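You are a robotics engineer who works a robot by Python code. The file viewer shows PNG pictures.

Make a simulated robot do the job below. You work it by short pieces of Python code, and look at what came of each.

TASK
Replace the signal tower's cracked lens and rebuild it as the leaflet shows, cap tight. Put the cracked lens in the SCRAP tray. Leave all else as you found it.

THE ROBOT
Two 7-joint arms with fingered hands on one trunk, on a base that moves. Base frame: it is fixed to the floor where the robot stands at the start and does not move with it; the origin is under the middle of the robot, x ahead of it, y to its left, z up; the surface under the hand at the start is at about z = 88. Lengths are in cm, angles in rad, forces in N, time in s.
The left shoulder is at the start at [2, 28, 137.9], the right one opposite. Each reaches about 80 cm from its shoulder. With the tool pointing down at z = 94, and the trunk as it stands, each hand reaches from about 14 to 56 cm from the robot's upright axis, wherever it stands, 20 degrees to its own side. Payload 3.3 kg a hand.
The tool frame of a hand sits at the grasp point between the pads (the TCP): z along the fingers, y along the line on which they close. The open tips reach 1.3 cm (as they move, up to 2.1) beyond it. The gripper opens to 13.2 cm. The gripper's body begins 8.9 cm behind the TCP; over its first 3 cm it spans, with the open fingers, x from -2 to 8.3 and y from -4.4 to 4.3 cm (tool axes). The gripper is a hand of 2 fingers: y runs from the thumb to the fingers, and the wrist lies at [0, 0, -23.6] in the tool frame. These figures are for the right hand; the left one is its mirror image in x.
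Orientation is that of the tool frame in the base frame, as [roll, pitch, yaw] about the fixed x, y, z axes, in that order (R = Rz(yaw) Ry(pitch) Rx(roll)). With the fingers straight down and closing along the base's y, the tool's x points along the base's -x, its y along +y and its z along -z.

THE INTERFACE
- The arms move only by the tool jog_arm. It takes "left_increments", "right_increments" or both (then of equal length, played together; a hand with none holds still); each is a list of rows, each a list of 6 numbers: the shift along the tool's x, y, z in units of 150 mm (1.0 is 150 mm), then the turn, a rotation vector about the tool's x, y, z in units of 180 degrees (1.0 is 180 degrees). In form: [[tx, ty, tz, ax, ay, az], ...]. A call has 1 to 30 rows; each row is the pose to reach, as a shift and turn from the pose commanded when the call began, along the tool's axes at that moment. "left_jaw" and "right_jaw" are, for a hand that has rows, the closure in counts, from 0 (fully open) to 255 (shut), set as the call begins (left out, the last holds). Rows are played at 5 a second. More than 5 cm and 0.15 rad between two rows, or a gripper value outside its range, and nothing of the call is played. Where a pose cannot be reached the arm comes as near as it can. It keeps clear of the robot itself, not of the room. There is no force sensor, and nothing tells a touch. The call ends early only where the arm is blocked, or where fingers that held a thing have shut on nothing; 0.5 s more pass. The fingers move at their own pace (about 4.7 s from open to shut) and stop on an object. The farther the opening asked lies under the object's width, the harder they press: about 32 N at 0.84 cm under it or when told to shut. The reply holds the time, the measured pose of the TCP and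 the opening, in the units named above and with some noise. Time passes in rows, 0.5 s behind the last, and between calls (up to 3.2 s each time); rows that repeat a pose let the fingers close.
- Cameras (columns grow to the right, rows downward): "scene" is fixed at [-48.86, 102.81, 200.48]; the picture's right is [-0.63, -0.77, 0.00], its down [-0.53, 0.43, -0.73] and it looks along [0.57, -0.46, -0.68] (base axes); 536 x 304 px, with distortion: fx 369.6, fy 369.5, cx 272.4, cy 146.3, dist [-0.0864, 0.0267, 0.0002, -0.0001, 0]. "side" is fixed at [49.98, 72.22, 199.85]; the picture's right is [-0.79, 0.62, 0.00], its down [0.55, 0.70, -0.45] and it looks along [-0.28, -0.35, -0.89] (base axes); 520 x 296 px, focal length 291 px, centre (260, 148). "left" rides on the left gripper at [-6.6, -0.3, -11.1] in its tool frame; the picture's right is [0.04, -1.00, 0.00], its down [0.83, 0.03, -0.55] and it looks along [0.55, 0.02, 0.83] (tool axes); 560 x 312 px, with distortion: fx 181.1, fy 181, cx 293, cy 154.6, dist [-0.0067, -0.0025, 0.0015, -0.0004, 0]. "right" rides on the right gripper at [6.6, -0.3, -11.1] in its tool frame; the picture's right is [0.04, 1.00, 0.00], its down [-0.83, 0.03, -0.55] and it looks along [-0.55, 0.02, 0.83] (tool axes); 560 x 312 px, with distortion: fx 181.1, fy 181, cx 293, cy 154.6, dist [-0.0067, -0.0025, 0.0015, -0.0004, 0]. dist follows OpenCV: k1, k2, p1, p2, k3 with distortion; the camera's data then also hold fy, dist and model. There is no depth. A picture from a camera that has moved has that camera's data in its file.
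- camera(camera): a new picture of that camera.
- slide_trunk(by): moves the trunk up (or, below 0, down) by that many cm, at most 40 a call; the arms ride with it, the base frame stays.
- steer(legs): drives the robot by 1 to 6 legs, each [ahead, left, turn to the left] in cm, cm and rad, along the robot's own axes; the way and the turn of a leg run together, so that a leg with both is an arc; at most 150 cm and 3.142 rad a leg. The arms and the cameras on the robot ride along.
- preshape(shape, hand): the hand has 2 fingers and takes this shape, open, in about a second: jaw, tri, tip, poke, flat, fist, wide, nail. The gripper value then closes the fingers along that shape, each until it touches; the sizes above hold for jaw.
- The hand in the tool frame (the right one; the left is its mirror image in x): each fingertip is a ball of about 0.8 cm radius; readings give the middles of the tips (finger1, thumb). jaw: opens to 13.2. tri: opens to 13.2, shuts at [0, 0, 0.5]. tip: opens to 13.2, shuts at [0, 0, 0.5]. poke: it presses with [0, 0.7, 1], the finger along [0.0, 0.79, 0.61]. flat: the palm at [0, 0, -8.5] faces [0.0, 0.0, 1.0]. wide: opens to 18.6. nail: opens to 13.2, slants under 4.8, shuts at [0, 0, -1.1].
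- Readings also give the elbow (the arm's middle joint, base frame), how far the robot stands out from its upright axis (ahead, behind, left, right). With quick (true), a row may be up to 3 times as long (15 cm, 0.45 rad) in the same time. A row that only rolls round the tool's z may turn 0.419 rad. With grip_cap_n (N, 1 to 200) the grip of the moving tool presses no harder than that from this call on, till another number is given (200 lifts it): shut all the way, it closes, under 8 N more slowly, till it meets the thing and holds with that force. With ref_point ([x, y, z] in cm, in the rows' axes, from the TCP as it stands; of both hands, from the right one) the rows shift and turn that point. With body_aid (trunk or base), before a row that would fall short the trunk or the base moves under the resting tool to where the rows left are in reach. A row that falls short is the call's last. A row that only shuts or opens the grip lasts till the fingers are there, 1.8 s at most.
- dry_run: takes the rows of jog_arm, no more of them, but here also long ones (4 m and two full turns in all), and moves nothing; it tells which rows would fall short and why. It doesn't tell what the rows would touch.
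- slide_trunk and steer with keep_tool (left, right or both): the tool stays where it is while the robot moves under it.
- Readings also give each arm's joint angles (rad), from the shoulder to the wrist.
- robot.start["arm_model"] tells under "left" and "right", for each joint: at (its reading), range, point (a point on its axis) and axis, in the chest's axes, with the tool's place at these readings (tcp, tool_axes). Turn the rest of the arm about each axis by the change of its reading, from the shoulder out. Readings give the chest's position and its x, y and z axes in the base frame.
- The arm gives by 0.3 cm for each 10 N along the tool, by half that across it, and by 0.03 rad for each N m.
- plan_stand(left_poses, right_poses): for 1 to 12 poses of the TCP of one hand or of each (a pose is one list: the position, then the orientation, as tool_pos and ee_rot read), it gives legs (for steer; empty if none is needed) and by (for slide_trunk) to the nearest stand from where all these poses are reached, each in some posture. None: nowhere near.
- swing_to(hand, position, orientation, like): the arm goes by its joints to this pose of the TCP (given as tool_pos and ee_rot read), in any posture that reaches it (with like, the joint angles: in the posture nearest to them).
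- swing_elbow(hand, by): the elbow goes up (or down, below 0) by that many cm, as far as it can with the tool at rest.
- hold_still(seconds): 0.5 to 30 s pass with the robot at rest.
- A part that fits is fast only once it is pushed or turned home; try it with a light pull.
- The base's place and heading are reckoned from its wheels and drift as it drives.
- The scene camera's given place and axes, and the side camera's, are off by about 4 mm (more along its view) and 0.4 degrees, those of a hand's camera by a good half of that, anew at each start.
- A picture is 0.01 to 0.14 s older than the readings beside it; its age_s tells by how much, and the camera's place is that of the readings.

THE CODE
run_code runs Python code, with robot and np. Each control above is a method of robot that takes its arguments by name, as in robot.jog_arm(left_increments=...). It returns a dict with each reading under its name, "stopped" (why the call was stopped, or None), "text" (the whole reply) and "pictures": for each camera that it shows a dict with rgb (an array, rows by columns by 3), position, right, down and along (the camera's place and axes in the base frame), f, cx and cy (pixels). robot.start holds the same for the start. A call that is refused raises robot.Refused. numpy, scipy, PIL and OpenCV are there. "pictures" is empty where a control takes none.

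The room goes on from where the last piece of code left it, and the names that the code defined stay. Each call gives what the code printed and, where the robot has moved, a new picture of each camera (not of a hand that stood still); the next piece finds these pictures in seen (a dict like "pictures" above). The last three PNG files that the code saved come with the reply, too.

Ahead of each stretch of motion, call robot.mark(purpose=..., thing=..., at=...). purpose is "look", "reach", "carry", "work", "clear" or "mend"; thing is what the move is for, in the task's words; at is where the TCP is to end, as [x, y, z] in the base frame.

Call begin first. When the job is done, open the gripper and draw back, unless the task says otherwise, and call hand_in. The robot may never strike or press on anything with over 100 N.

Request:
begin()

```text
The code runs in /workdir/runs/start0.
clock: 0.0
left_tool_pos: [27.35, 30.67, 129.85]
left_ee_rot: [-3.14, 0.001, 3.14]
left_width: 13.2
left_shape: jaw
left_fingertips: [[-0.05, 7.44, 0.52], [-0.02, -7.53, 0.51]]
left_joint angles: [-0.208, 2.491, 0.74, 2.21, -1.138, 0.88, -1.834]
left_elbow: [9.21, 44.38, 161.22]
right_tool_pos: [28.02, 5.28, 140.62]
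right_ee_rot: [-3.14, -0.002, -3.141]
right_width: 13.22
right_shape: jaw
right_fingertips: [[0.06, 7.48, 0.51], [-0.02, -7.38, 0.53]]
right_joint angles: [2.871, -0.337, -2.267, 1.204, -0.049, 1.506, 2.443]
right_elbow: [10.91, -16.68, 163.15]
trunk travel left (down, up): [-66.0, 10.1]
robot x, y, heading: [-0.08, 0.12, -0.002]
stands out: [36.5, 28.0, 51.8, 34.4]
chest position: [0.24, 0.32, 137.78]
chest axes: [[1.0, 0.0, -0.0038], [0.0, 1.0, -0.0018], [0.0038, 0.0018, 1.0]]
at 0 s; pictures: scene, right, left, side
```

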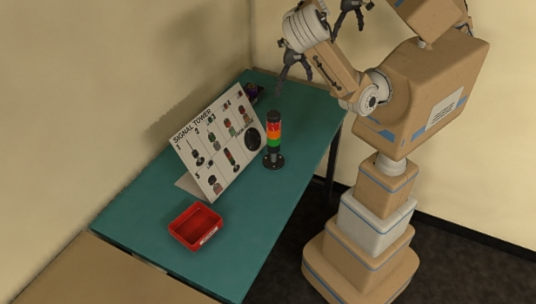

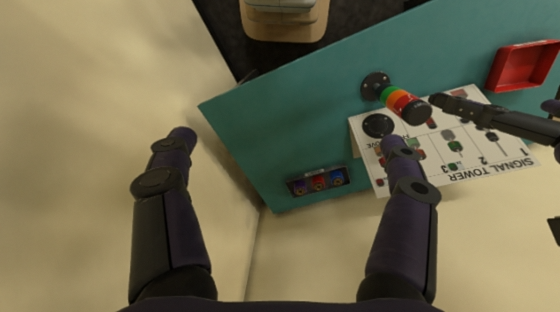

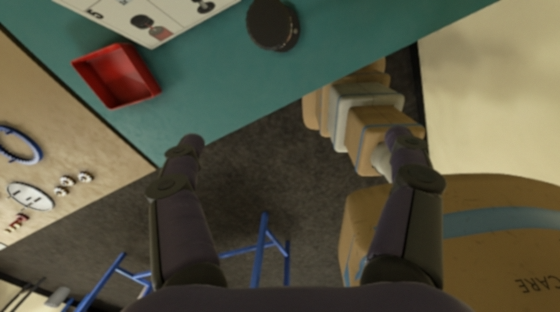

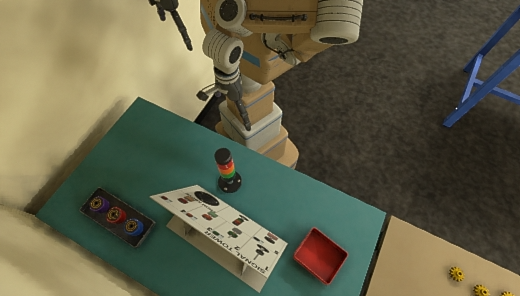

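```python
from PIL import Image
import cv2, json
print(robot.start.keys())
for k,v in robot.start['pictures'].items():
    print(k,{a:(b if a!='rgb' else b.shape) for a,b in v.items()})
print(robot.start['arm_model'])
def up(img,box,s,name):
    x0,y0,x1,y1=box
    im=Image.fromarray(img[y0:y1,x0:x1]).resize(((x1-x0)*s,(y1-y0)*s),Image.BICUBIC); im.save(name)
P=robot.start['pictures']
up(P['scene']['rgb'],(150,70,310,260),6,'a.png')
up(P['right']['rgb'],(270,50,560,220),5,'b.png')
up(P['side']['rgb'],(70,130,360,296),5,'c.png')
```

```text
dict_keys(['stopped', 'text', 'clock', 'left_tool_pos', 'left_ee_rot', 'left_width', 'left_shape', 'left_fingertips', 'left_joint angles', 'left_elbow', 'right_tool_pos', 'right_ee_rot', 'right_width', 'right_shape', 'right_fingertips', 'right_joint angles', 'right_elbow', 'trunk travel left (down, up)', 'robot x, y, heading', 'stands out', 'chest position', 'chest axes', 'pictures', 'arm_model'])
scene {'position': array([-48.86, 102.81, 200.48]), 'right': array([-0.634 , -0.7733,  0.    ]), 'down': array([-0.5267,  0.4318, -0.7322]), 'along': array([ 0.5662, -0.4643, -0.6811]), 'f': 369.6, 'cx': 272.4, 'cy': 146.3, 'fy': 369.5, 'dist': array([-0.0864,  0.0267,  0.0002, -0.0001,  0.    ]), 'model': 'radial', 'age_s': 0.111, 'rgb': (304, 536, 3)}
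right {'position': array([ 21.31,   4.85, 151.75]), 'right': array([-0.0414,  0.9992, -0.0012]), 'down': array([0.8337, 0.0352, 0.5511]), 'along': array([ 0.5506,  0.0218, -0.8345]), 'f': 181.1, 'cx': 293.0, 'cy': 154.6, 'fy': 181.0, 'dist': array([-0.0067, -0.0025,  0.0015, -0.0004,  0.    ]), 'model': 'radial', 'age_s': 0.122, 'rgb': (312, 560, 3)}
left {'position': array([ 33.96,  30.23, 141.02]), 'right': array([-4.070e-02, -9.992e-01,  1.000e-04]), 'down': array([-0.8324,  0.0339,  0.5532]), 'along': array([-0.5527,  0.0224, -0.833 ]), 'f': 181.1, 'cx': 293.0, 'cy': 154.6, 'fy': 181.0, 'dist': array([-0.0067, -0.0025,  0.0015, -0.0004,  0.    ]), 'model': 'radial', 'age_s': 0.135, 'rgb': (312, 560, 3)}
side {'position': array([ 49.98,  72.22, 199.85]), 'right': array([-0.7851,  0.6193,  0.    ]), 'down': array([ 0.5537,  0.702 , -0.4479]), 'along': array([-0.2774, -0.3517, -0.8941]), 'f': 290.7, 'cx': 260.0, 'cy': 148.0, 'age_s': 0.106, 'rgb': (296, 520, 3)}
{'left': {'at': [-0.20787, 2.49128, 0.74002, 2.21028, -1.13761, 0.8793, -1.83347], 'range': [[-1.15192, 2.96706], [-0.40143, 2.56563], [-2.56563, 2.56563], [0.03491, 2.51327], [-1.46608, 1.46608], [-2.00713, 2.00713], [-3.00197, 3.00197]], 'point': [[1.69, 21.16, 0.13], [1.69, 27.77, 0.15], [3.11, 33.05, 6.96], [8.71, 43.84, 23.57], [21.33, 28.63, 20.48], [26.62, 30.06, 16.0], [26.65, 30.07, 10.5]], 'axis': [[0.0, -1.0, -0.0018], [0.9789, 0.0004, -0.2042], [-0.1625, -0.604, -0.7802], [0.5689, 0.5888, -0.5743], [-0.6115, -0.1641, -0.774], [-0.2604, 0.9655, 0.001], [-0.0054, -0.0025, 1.0]], 'slides': [False, False, False, False, False, False, False], 'tcp': [26.75, 30.12, -7.64], 'tool_axes': [[-1.0, -0.0007, -0.0054], [-0.0007, 1.0, 0.0025], [0.0054, 0.0025, -1.0]]}, 'right': {'at': [2.87072, -0.3365, -2.26701, 1.20428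, -0.04817, 1.50639, 2.44329], 'range': [[-1.15192, 2.96706], [-0.40143, 2.56563], [-2.56563, 2.56563], [0.03491, 2.51327], [-1.46608, 1.46608], [-2.00713, 2.00713], [-3.00197, 3.00197]], 'point': [[1.69, -21.67, 0.05], [1.69, -28.28, 0.04], [3.88, -25.41, 8.0], [10.55, -16.66, 25.39], [22.62, -0.79, 27.04], [27.16, 4.62, 26.62], [27.19, 4.63, 21.13]], 'axis': [[0.0, -1.0, -0.0018], [0.9641, 0.0005, -0.2654], [0.2505, 0.3284, 0.9107], [-0.796, 0.6053, 0.0006], [0.0364, 0.0468, 0.9982], [-0.766, 0.6428, -0.0022], [0.005, 0.0025, -1.0]], 'slides': [False, False, False, False, False, False, False], 'tcp': [27.28, 4.68, 2.99], 'tool_axes': [[-1.0, -0.0001, -0.005], [-0.0001, 1.0, 0.0025], [0.005, 0.0025, -1.0]]}}
at 0 s; pictures: a.png, b.png, c.png
```

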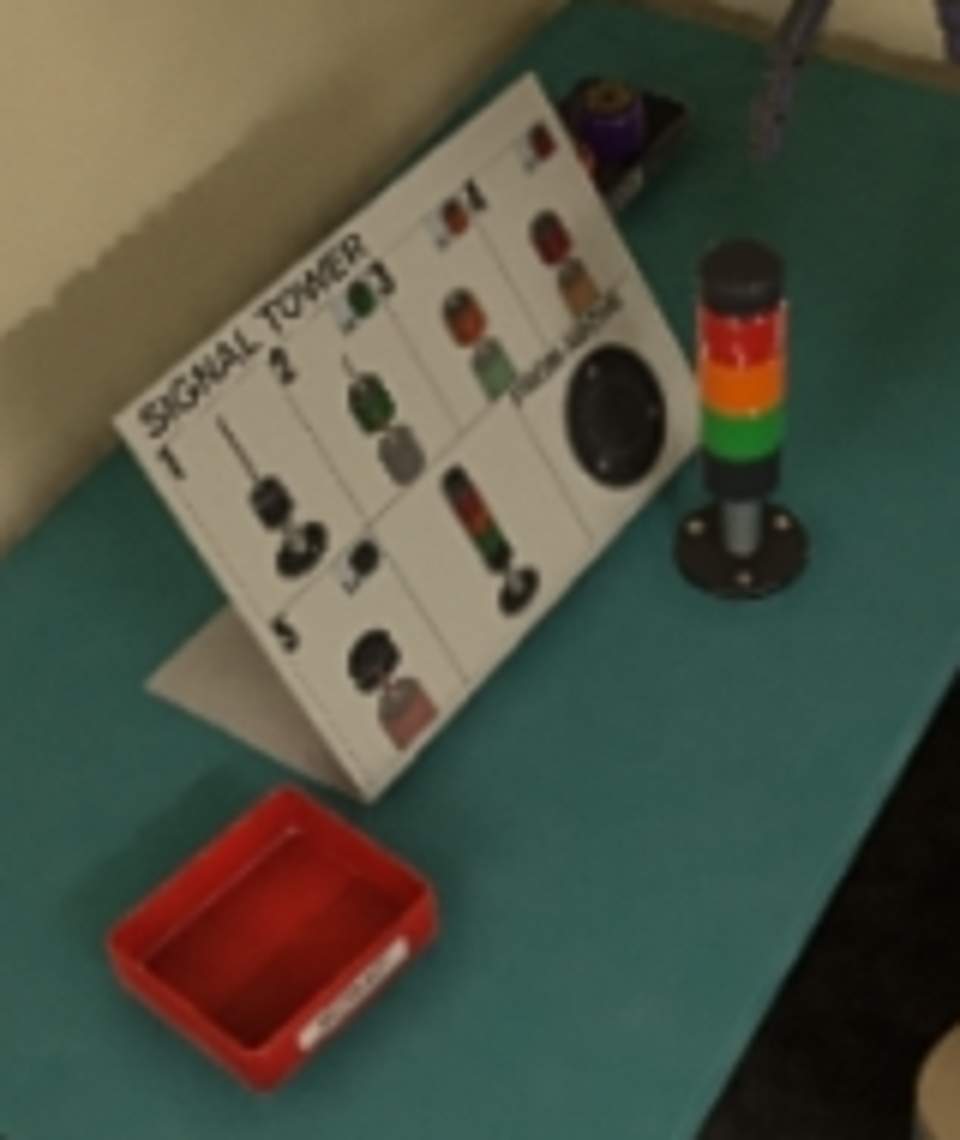

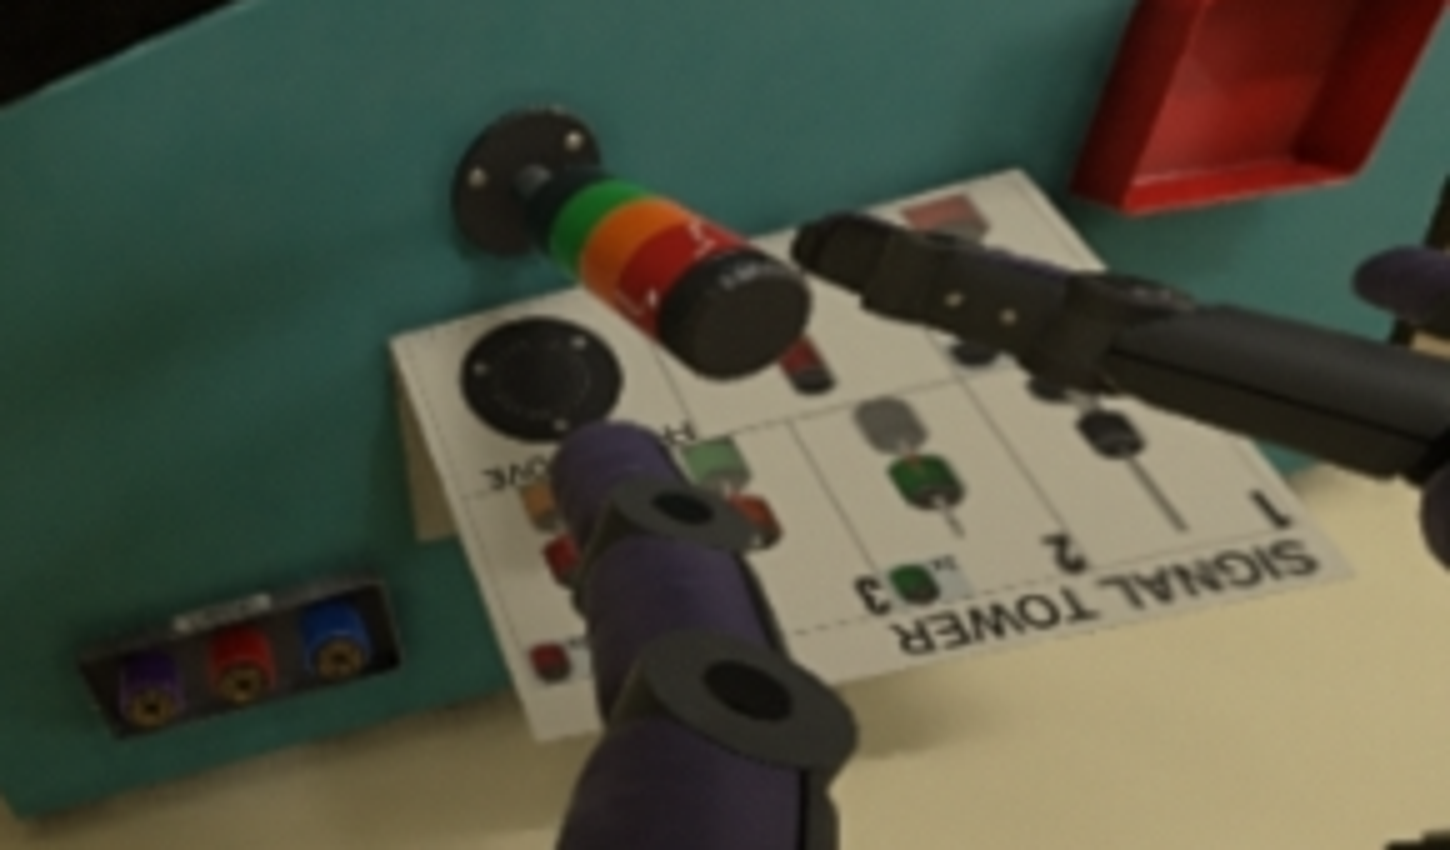

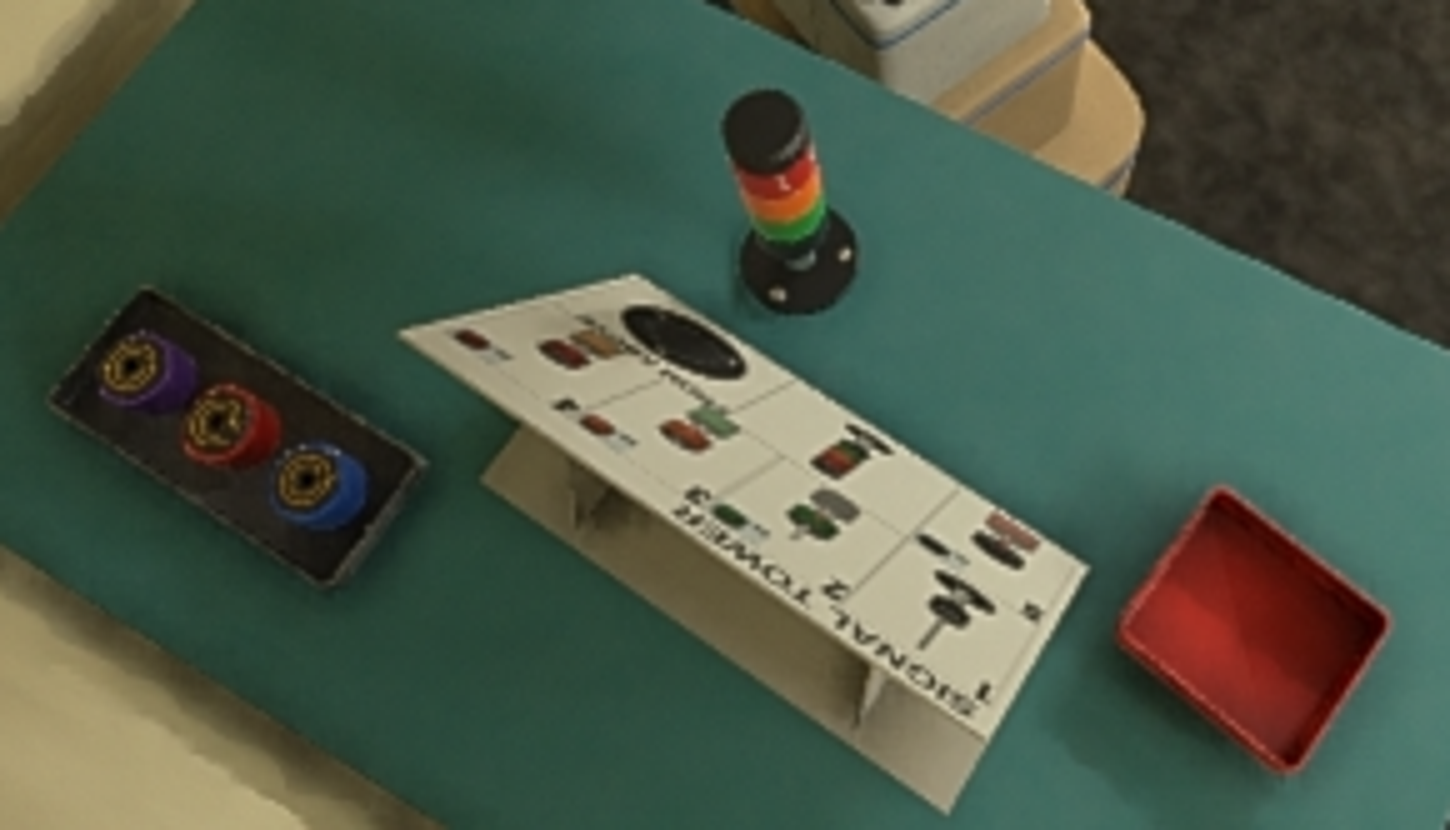

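```python
from scipy.spatial.transform import Rotation as Rot
from scipy.optimize import least_squares
def grab(cam,n=8):
    ims=[];p=None
    for i in range(n):
        r=robot.camera(camera=cam); p=r['pictures'][cam]; ims.append(p['rgb'].astype(float))
    p=dict(p); p['rgb']=np.clip(np.mean(ims,0)+.5,0,255).astype(np.uint8); p['r']=r
    return p
def K(p): return np.array([[p['f'],0,p['cx']],[0,p.get('fy',p['f']),p['cy']],[0,0,1.]])
def D(p): return np.array(p.get('dist',np.zeros(5)),float)
def RC(p): return np.array([p['right'],p['down'],p['along']],float)
def proj(p,X):
    X=np.atleast_2d(np.array(X,float)); Xc=(X-p['position'])@RC(p).T
    uv,_=cv2.projectPoints(Xc.reshape(-1,1,3),np.zeros(3),np.zeros(3),K(p),D(p)); return uv.reshape(-1,2)
def ray(p,u,v):
    n=cv2.undistortPoints(np.array([[[u,v]]],float),K(p),D(p)).ravel()
    d=np.array([n[0],n[1],1.])@RC(p); return np.array(p['position'],float),d/np.linalg.norm(d)
def onz(p,u,v,z):
    o,d=ray(p,u,v); return o+d*(z-o[2])/d[2]
def tri(obs):
    A=np.zeros((3,3));b=np.zeros(3);rs=[ray(*o) for o in obs]
    for o,d in rs:
        M=np.eye(3)-np.outer(d,d);A+=M;b+=M@o
    X=np.linalg.solve(A,b)
    return X,[round(float(np.linalg.norm(np.cross(X-o,d))),2) for o,d in rs]
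def zoom(img,box,s,name,gam=1.0,pts=None,grid=0,rot=0):
    x0,y0,x1,y1=box
    a=img[y0:y1,x0:x1].astype(float)/255
    a=(a**gam*255).astype(np.uint8)
    im=np.array(Image.fromarray(a).resize(((x1-x0)*s,(y1-y0)*s),Image.LANCZOS))
    if grid:
        for x in range((x0//grid+1)*grid,x1,grid):
            X=int((x-x0+.5)*s); cv2.line(im,(X,0),(X,10),(255,255,0),1); cv2.putText(im,str(x),(X-12,22),0,.4,(255,255,0),1)
        for y in range((y0//grid+1)*grid,y1,grid):
            Y=int((y-y0+.5)*s); cv2.line(im,(0,Y),(10,Y),(255,255,0),1); cv2.putText(im,str(y),(12,Y+4),0,.4,(255,255,0),1)
    if pts is not None:
        for u,v in pts:
            if np.isfinite(u) and abs(u)<1e4 and abs(v)<1e4: cv2.circle(im,(int((u-x0+.5)*s),int((v-y0+.5)*s)),1,(0,255,255),-1)
    if rot: im=np.rot90(im,rot)
    Image.fromarray(np.ascontiguousarray(im)).save(name)
S0={c:grab(c,10) for c in ['scene','side','right','left']}
print(S0['left']['r']['clock'])
zoom(S0['scene']['rgb'],(160,75,300,210),9,'a.png',.8,grid=10)
zoom(S0['right']['rgb'],(340,60,545,205),7,'b.png',.8,rot=2)
zoom(S0['left']['rgb'],(60,0,320,120),6,'c.png',.8,grid=10)
```

```text
Traceback (most recent call last):
  File "code2", line 43, in <module>
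    print(S0['left']['r']['clock'])
          ~~~~~~~~~~~~~~~^^^^^^^^^
KeyError: 'clock'
at 0 s; pictures: none, as the robot has not moved
```

```python
print(S0['left']['r']['text'], S0['left']['r'].keys())
zoom(S0['scene']['rgb'],(160,75,300,210),9,'a.png',.8,grid=10)
zoom(S0['right']['rgb'],(340,60,545,205),7,'b.png',.8,rot=2)
zoom(S0['left']['rgb'],(60,0,320,120),6,'c.png',.8,grid=10)
```

```text
taken dict_keys(['stopped', 'text', 'taken', 'pictures'])
at 0 s; pictures: a.png, b.png, c.png
```

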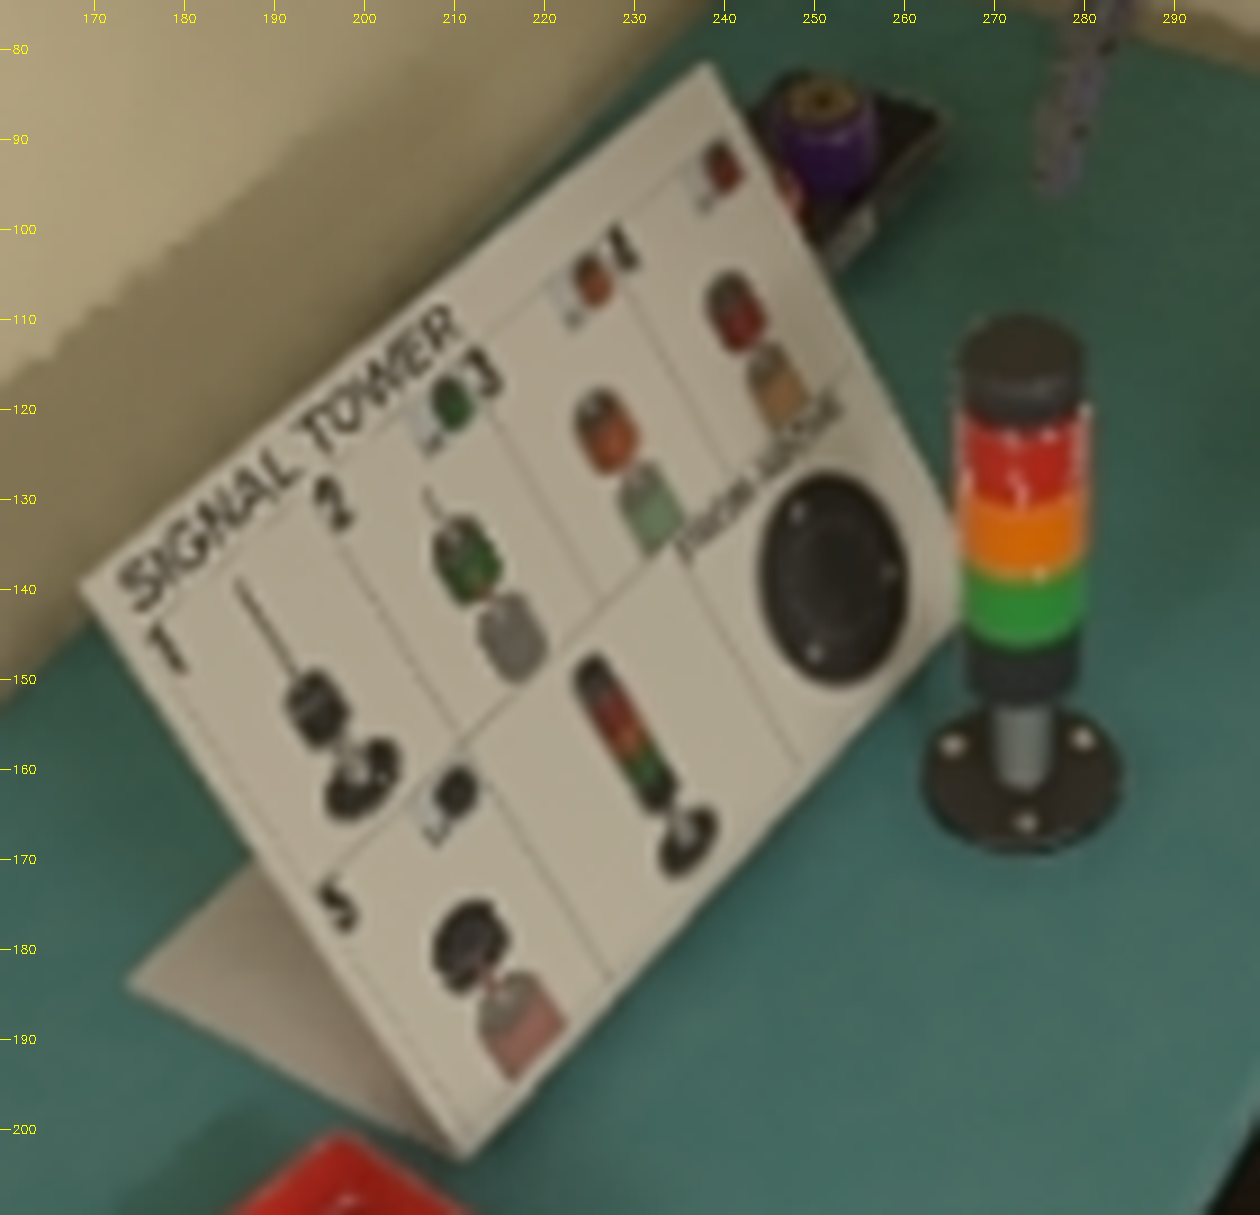

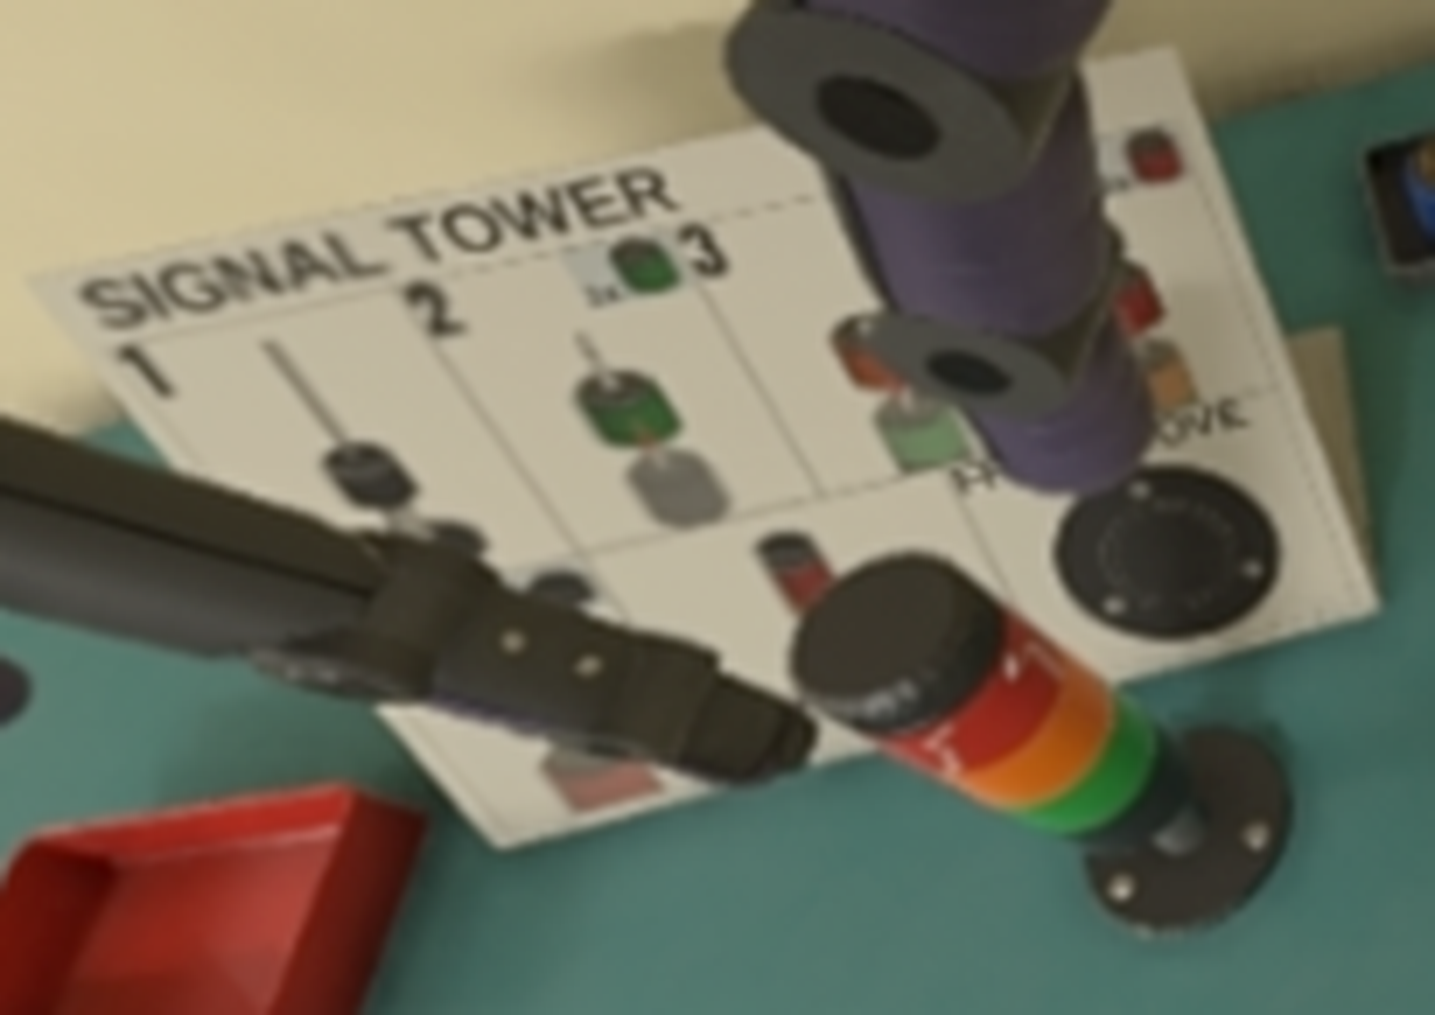

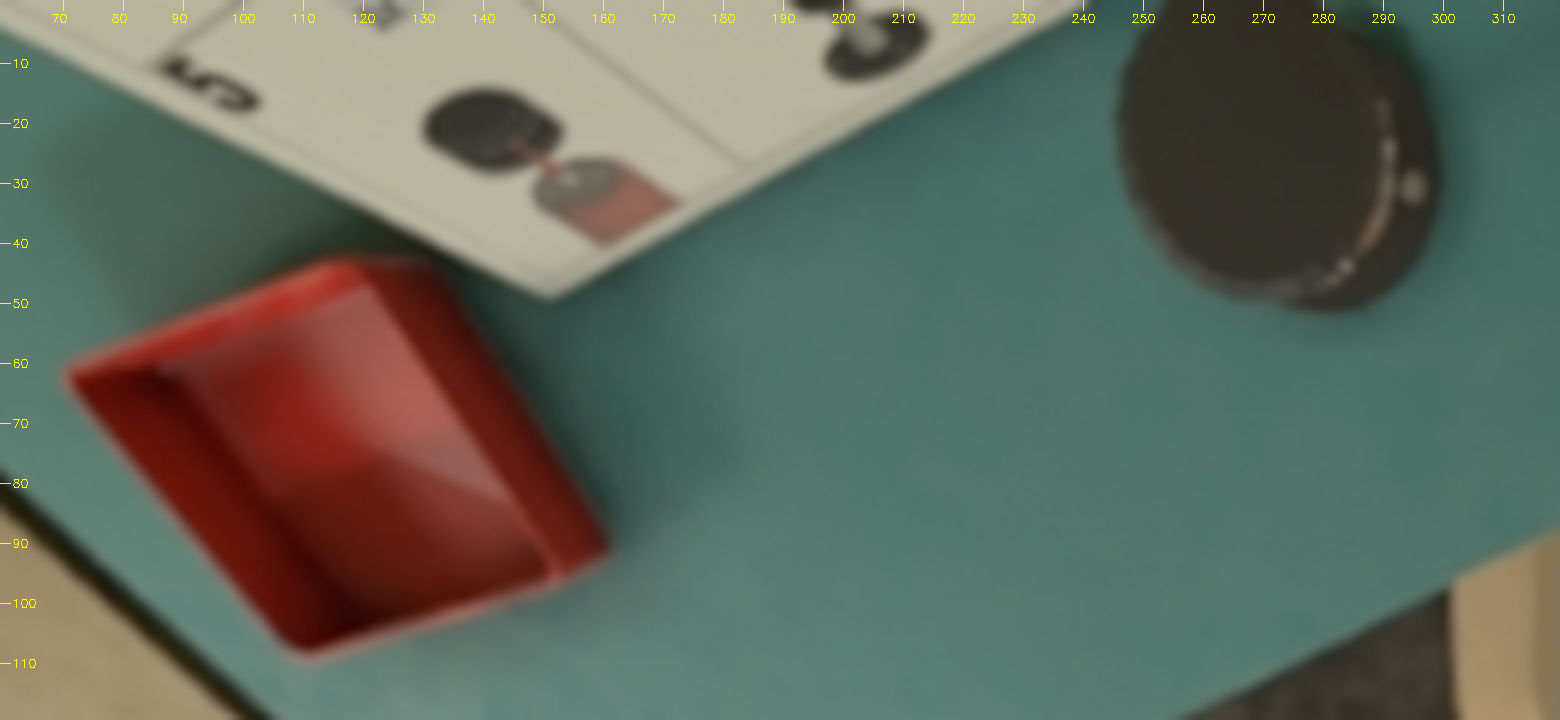

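```python
zoom(S0['side']['rgb'],(200,135,260,205),16,'a.png',.7,grid=5)
zoom(S0['right']['rgb'],(352,62,442,134),14,'b.png',.7,grid=5)
zoom(S0['scene']['rgb'],(250,100,300,175),15,'c.png',.7,grid=5)
```

```text
at 0 s; pictures: a.png, b.png, c.png
```

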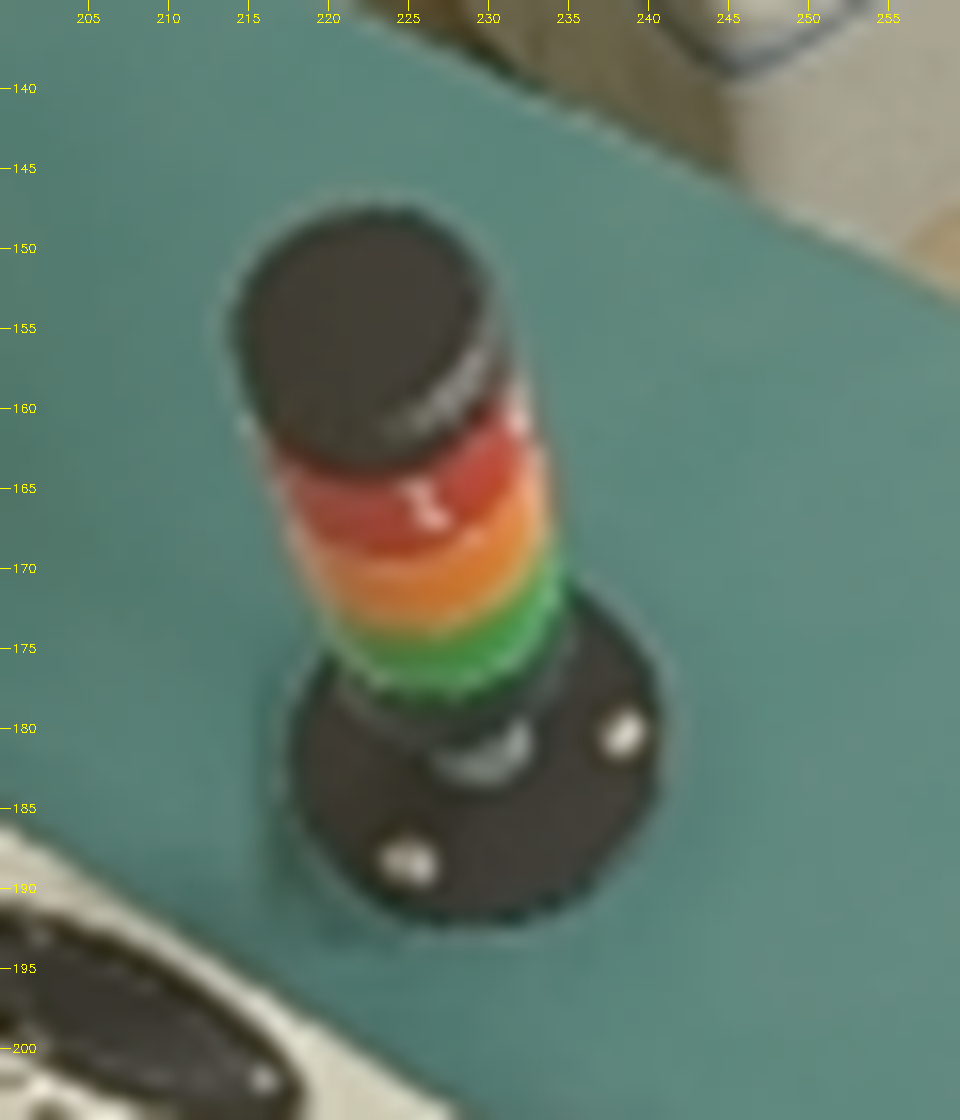

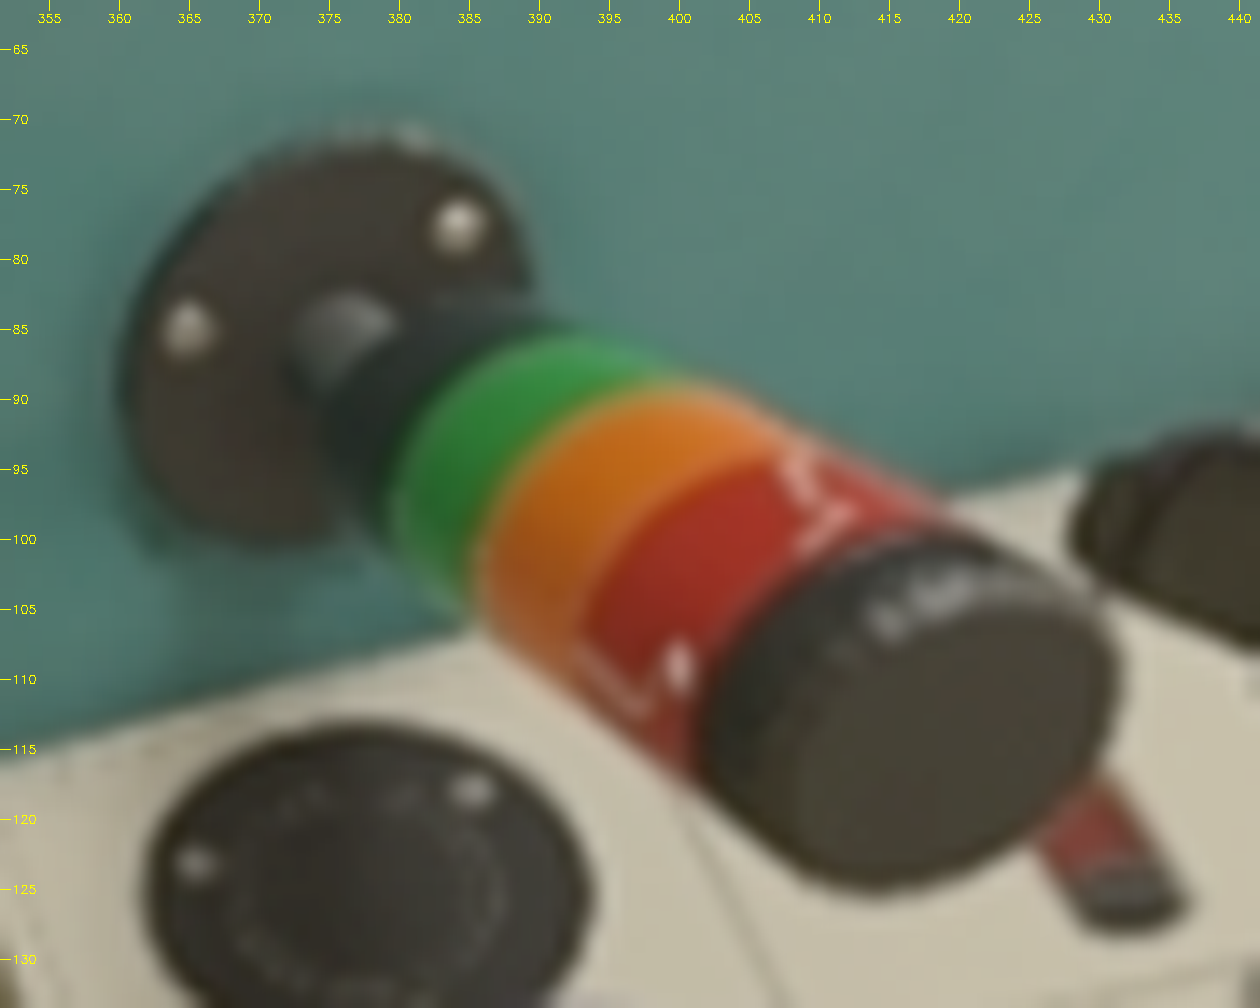

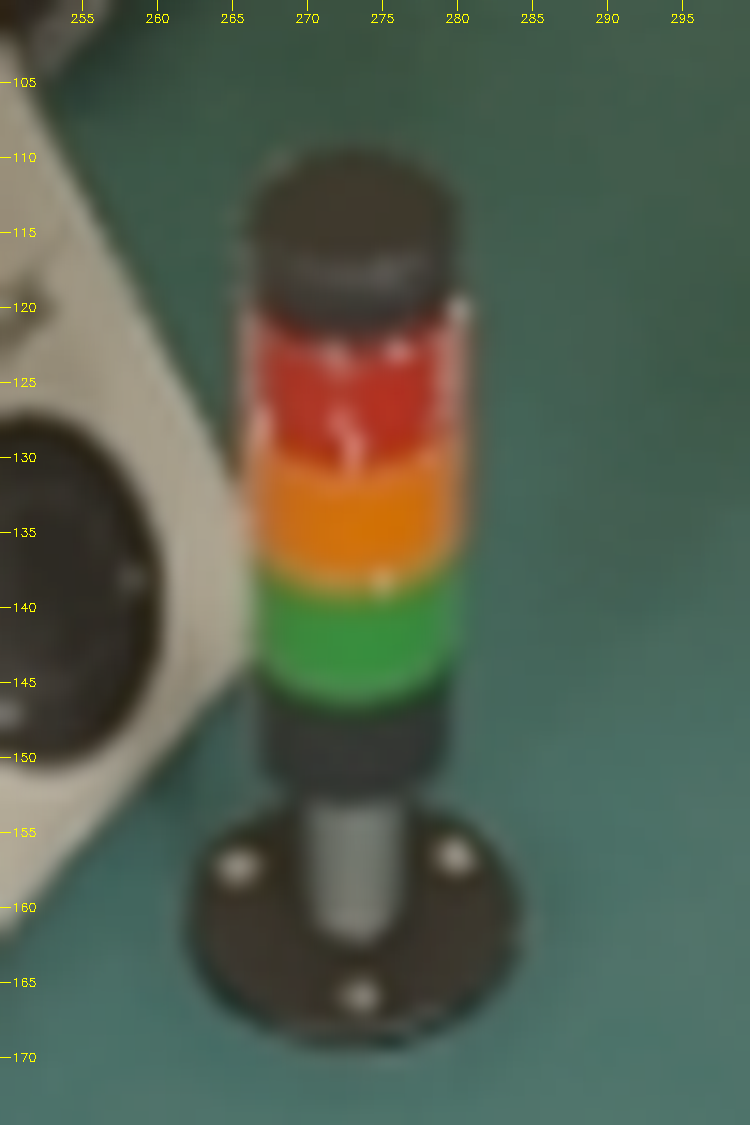

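```python
zoom(S0['side']['rgb'],(72,180,162,254),14,'a.png',.7,grid=5)
zoom(S0['right']['rgb'],(278,155,360,205),16,'b.png',.6,grid=5)
zoom(S0['scene']['rgb'],(0,0,536,304),3,'c.png',.7,grid=20)
```

```text
at 0 s; pictures: a.png, b.png, c.png
```

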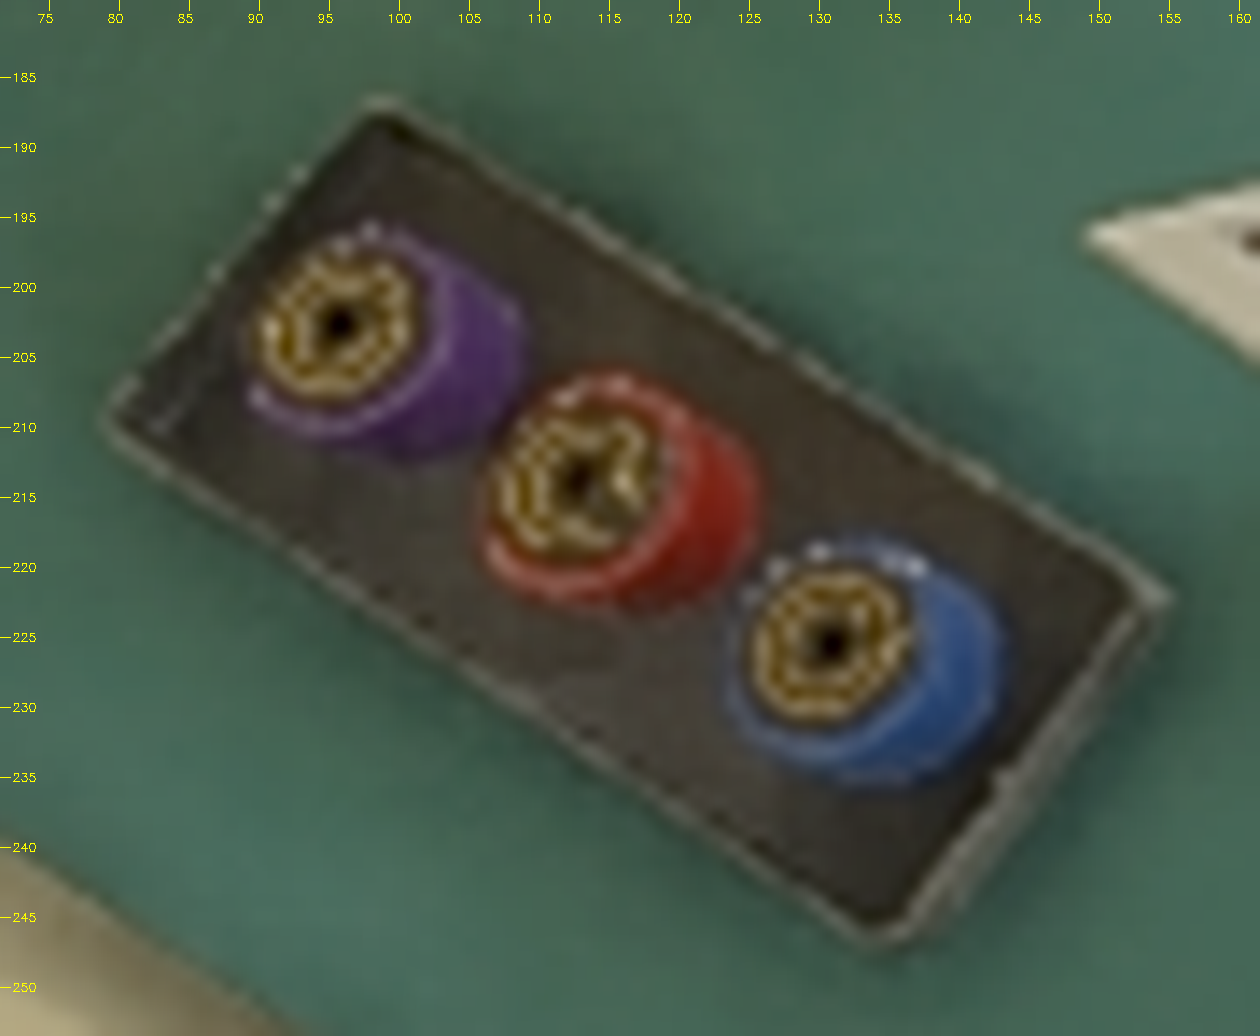

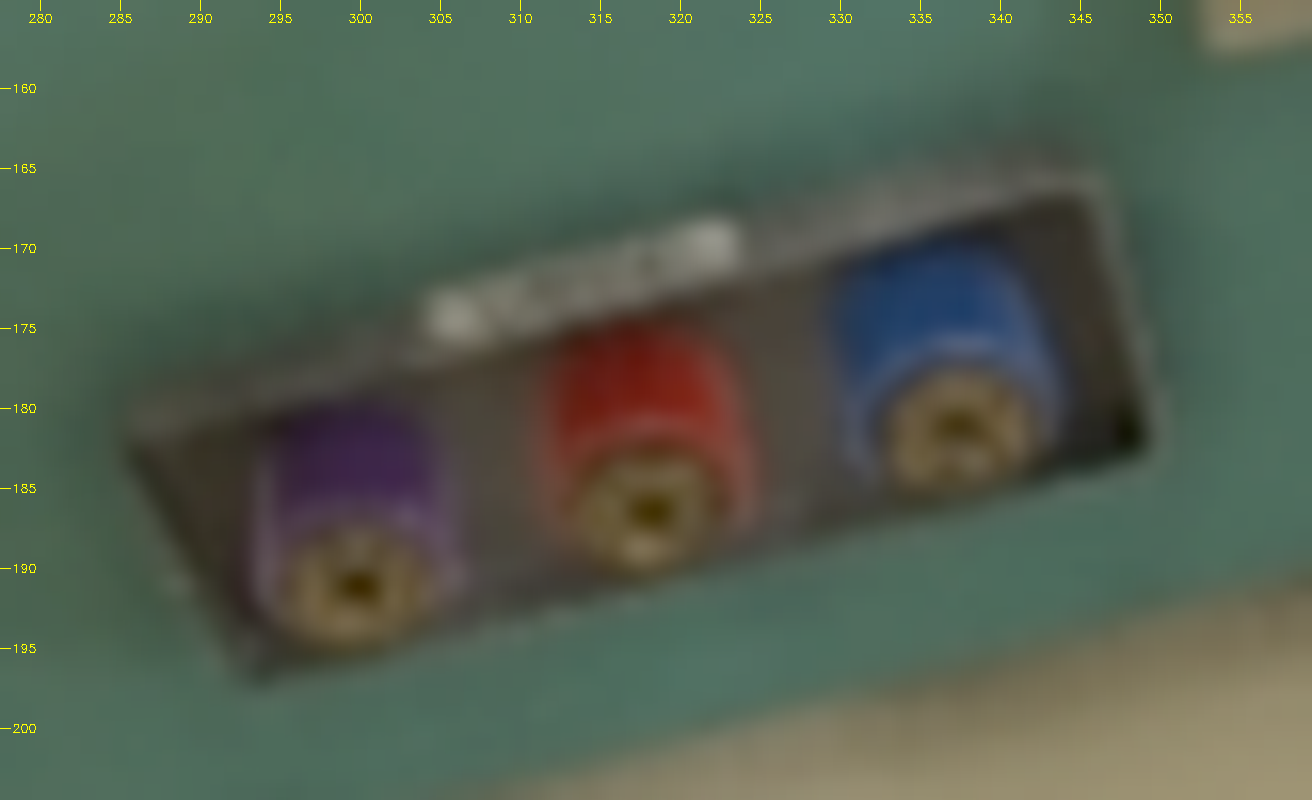

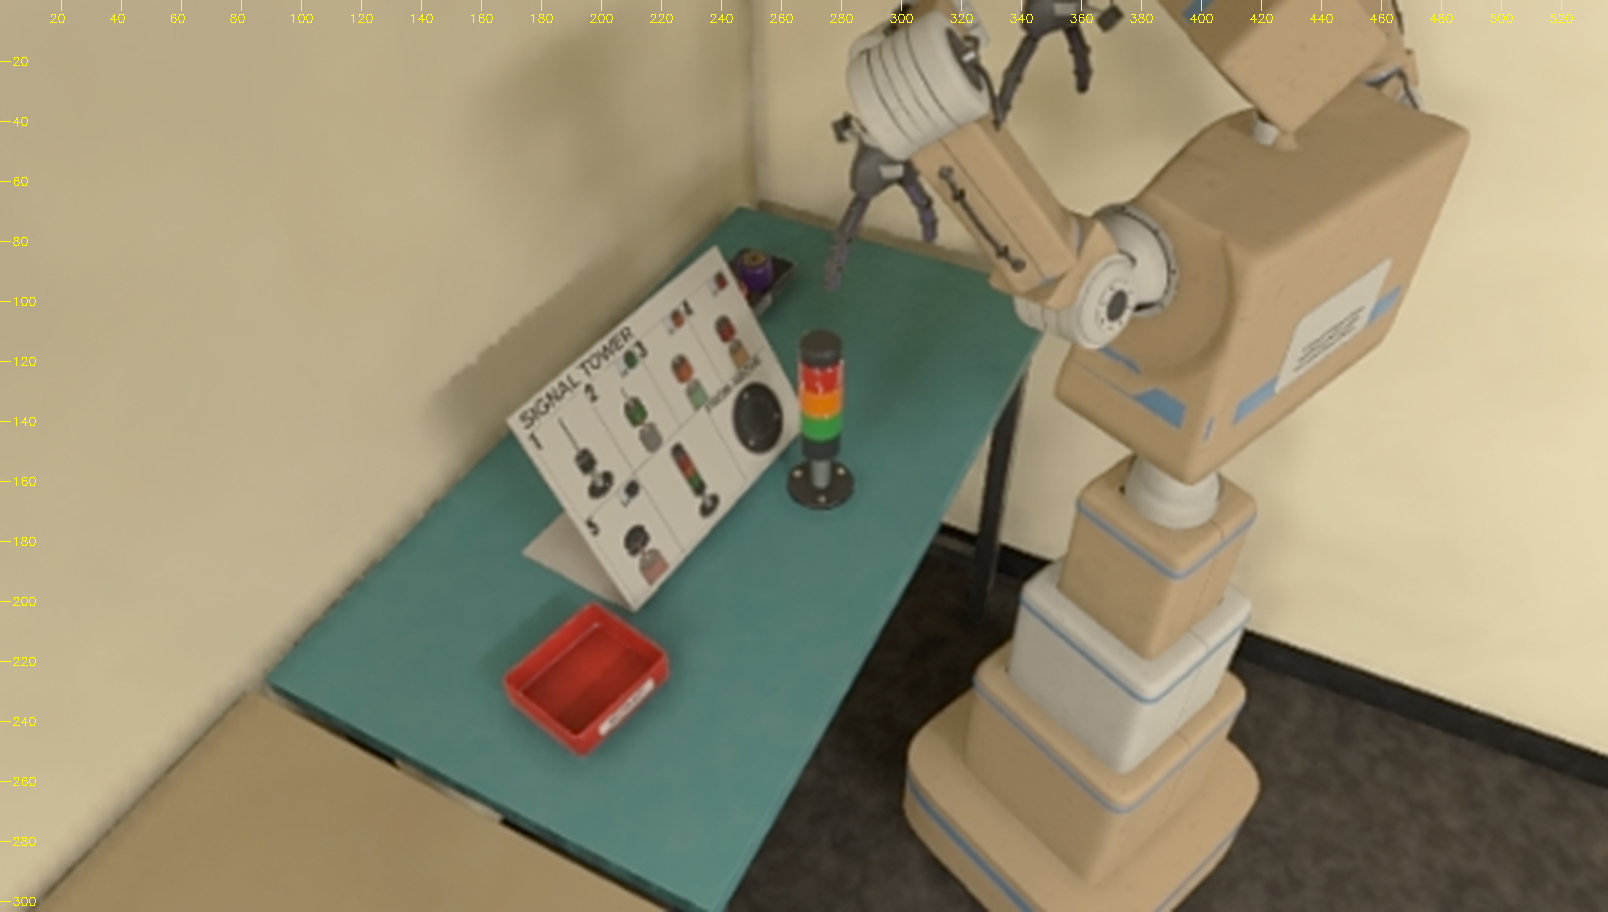

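```python
sc,sd,rc,lc=S0['scene'],S0['side'],S0['right'],S0['left']
np.set_printoptions(precision=2,suppress=True)
print('cap top',tri([(sc,273,113.7),(sd,221.8,154.2),(rc,419,114.5),(lc,268,22)]))
print('cap top hands',tri([(rc,419,114.5),(lc,268,22)]))
print('base',tri([(sc,273,160.3),(sd,229.2,181),(rc,375.3,86.3)]))
print('screw',tri([(sc,273.6,166),(rc,384.2,77.5),(lc,295,30.7)]))
print('screw',tri([(sc,265.4,157.2),(sd,238.3,180.3)]))
print('screw',tri([(sc,279.8,156.6),(rc,365,85)]))
print('purple',tri([(sd,95.8,202.6),(rc,299.8,191),(sc,251,85.7)]))
print('red',tri([(sd,112.8,213.8),(rc,318.1,186.4)]))
print('blue',tri([(sd,130.8,225.4),(rc,337.4,181.2)]))
print('leaf TR',tri([(sd,149,196.3),(rc,377,197.5),(sc,238.2,81.3)]))
print('leaf TL',tri([(sd,266,277),(rc,541,165.5),(sc,168.3,139.7)]))
print('leaf BR',tri([(sd,197,185),(rc,347.5,118)]))
print('leaf BL',tri([(sd,287.5,243),(rc,473.5,83),(sc,211,203.5),(lc,151,49.5)]))
for n,o in dict(a=[(sc,197.5,200.5),(lc,117,43),(sd,293.5,256.5)],b=[(sc,167.5,227),(lc,70.5,61.5),(sd,327,284)],c=[(sc,193.5,251),(lc,110,109),(sd,348,254)],d=[(sc,222,219.5),(lc,152,96),(sd,314,227)]).items(): print('scrap',n,tri(o))
for n,o in dict(a=[(sd,98.5,186.7),(rc,285.3,181.5)],b=[(sd,79,209.5),(rc,292.5,197.5)],c=[(sd,134,247),(rc,350,183)],d=[(sd,155,222),(rc,346,165.5)]).items(): print('spare tray',n,tri(o))
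print('table',tri([(sd,139,97),(rc,198,105)]),tri([(sd,35,213),(rc,273,214),(sc,247,68)]))
print([onz(sc,*u,88) for u in [(88,226),(240,303),(345,115),(247,68)]],onz(sd,386,213,88))
zoom(S0['side']['rgb'],(0,0,520,296),3,'a.png',.7,grid=20)
zoom(S0['right']['rgb'],(0,0,560,312),3,'b.png',.7,grid=20)
```

```text
cap top (array([ 35.03,  32.97, 114.92]), [0.78, 0.31, 0.9, 0.37])
cap top hands (array([ 35.15,  33.44, 113.12]), [0.36, 0.36])
base (array([34.81, 32.88, 90.23]), [0.97, 0.18, 0.96])
screw (array([33.32, 32.77, 89.72]), [1.68, 2.66, 3.41])
screw (array([33.22, 38.36, 97.99]), [0.65, 0.65])
screw (array([34.59, 29.23, 90.45]), [0.98, 0.98])
purple (array([79.35, 10.64, 94.56]), [0.35, 1.12, 1.35])
red (array([76.23, 18.03, 93.2 ]), [0.07, 0.07])
blue (array([72.96, 25.96, 93.14]), [0.1, 0.1])
leaf TR (array([ 60.12,  31.05, 115.45]), [0.18, 0.9, 1.03])
leaf TL (array([ 46.45,  70.36, 115.34]), [0.32, 0.56, 0.76])
leaf BR (array([45.76, 25.89, 88.84]), [0.09, 0.09])
leaf BL (array([32.26, 65.35, 89.76]), [0.36, 0.96, 0.9, 0.33])
scrap a (array([34.23, 70.07, 93.89]), [0.28, 0.38, 0.47])
scrap b (array([31.16, 83.86, 93.36]), [0.36, 0.29, 0.42])
scrap c (array([18.5 , 81.7 , 92.26]), [0.24, 0.6, 0.4])
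scrap d (array([21.93, 67.5 , 93.62]), [0.13, 0.4, 0.46])
spare tray a (array([76.45,  3.46, 90.64]), [0.22, 0.22])
spare tray b (array([86.25,  7.22, 90.66]), [0.01, 0.01])
spare tray c (array([76.02, 32.65, 90.74]), [0.22, 0.22])
spare tray d (array([66.07, 29.09, 90.55]), [0.17, 0.17])
table (array([ 43.45, -28.34,  87.97]), [0.05, 0.05]) (array([100.27,  -2.02,  90.56]), [0.34, 0.95, 1.24])
[array([ 54.42, 106.33,  88.  ]), array([-4.19, 79.17, 88.  ]), array([ 39.47, -15.98,  88.  ]), array([105.76,  -4.87,  88.  ])] [-5.58 80.51 88.  ]
at 0 s; pictures: a.png, b.png
```

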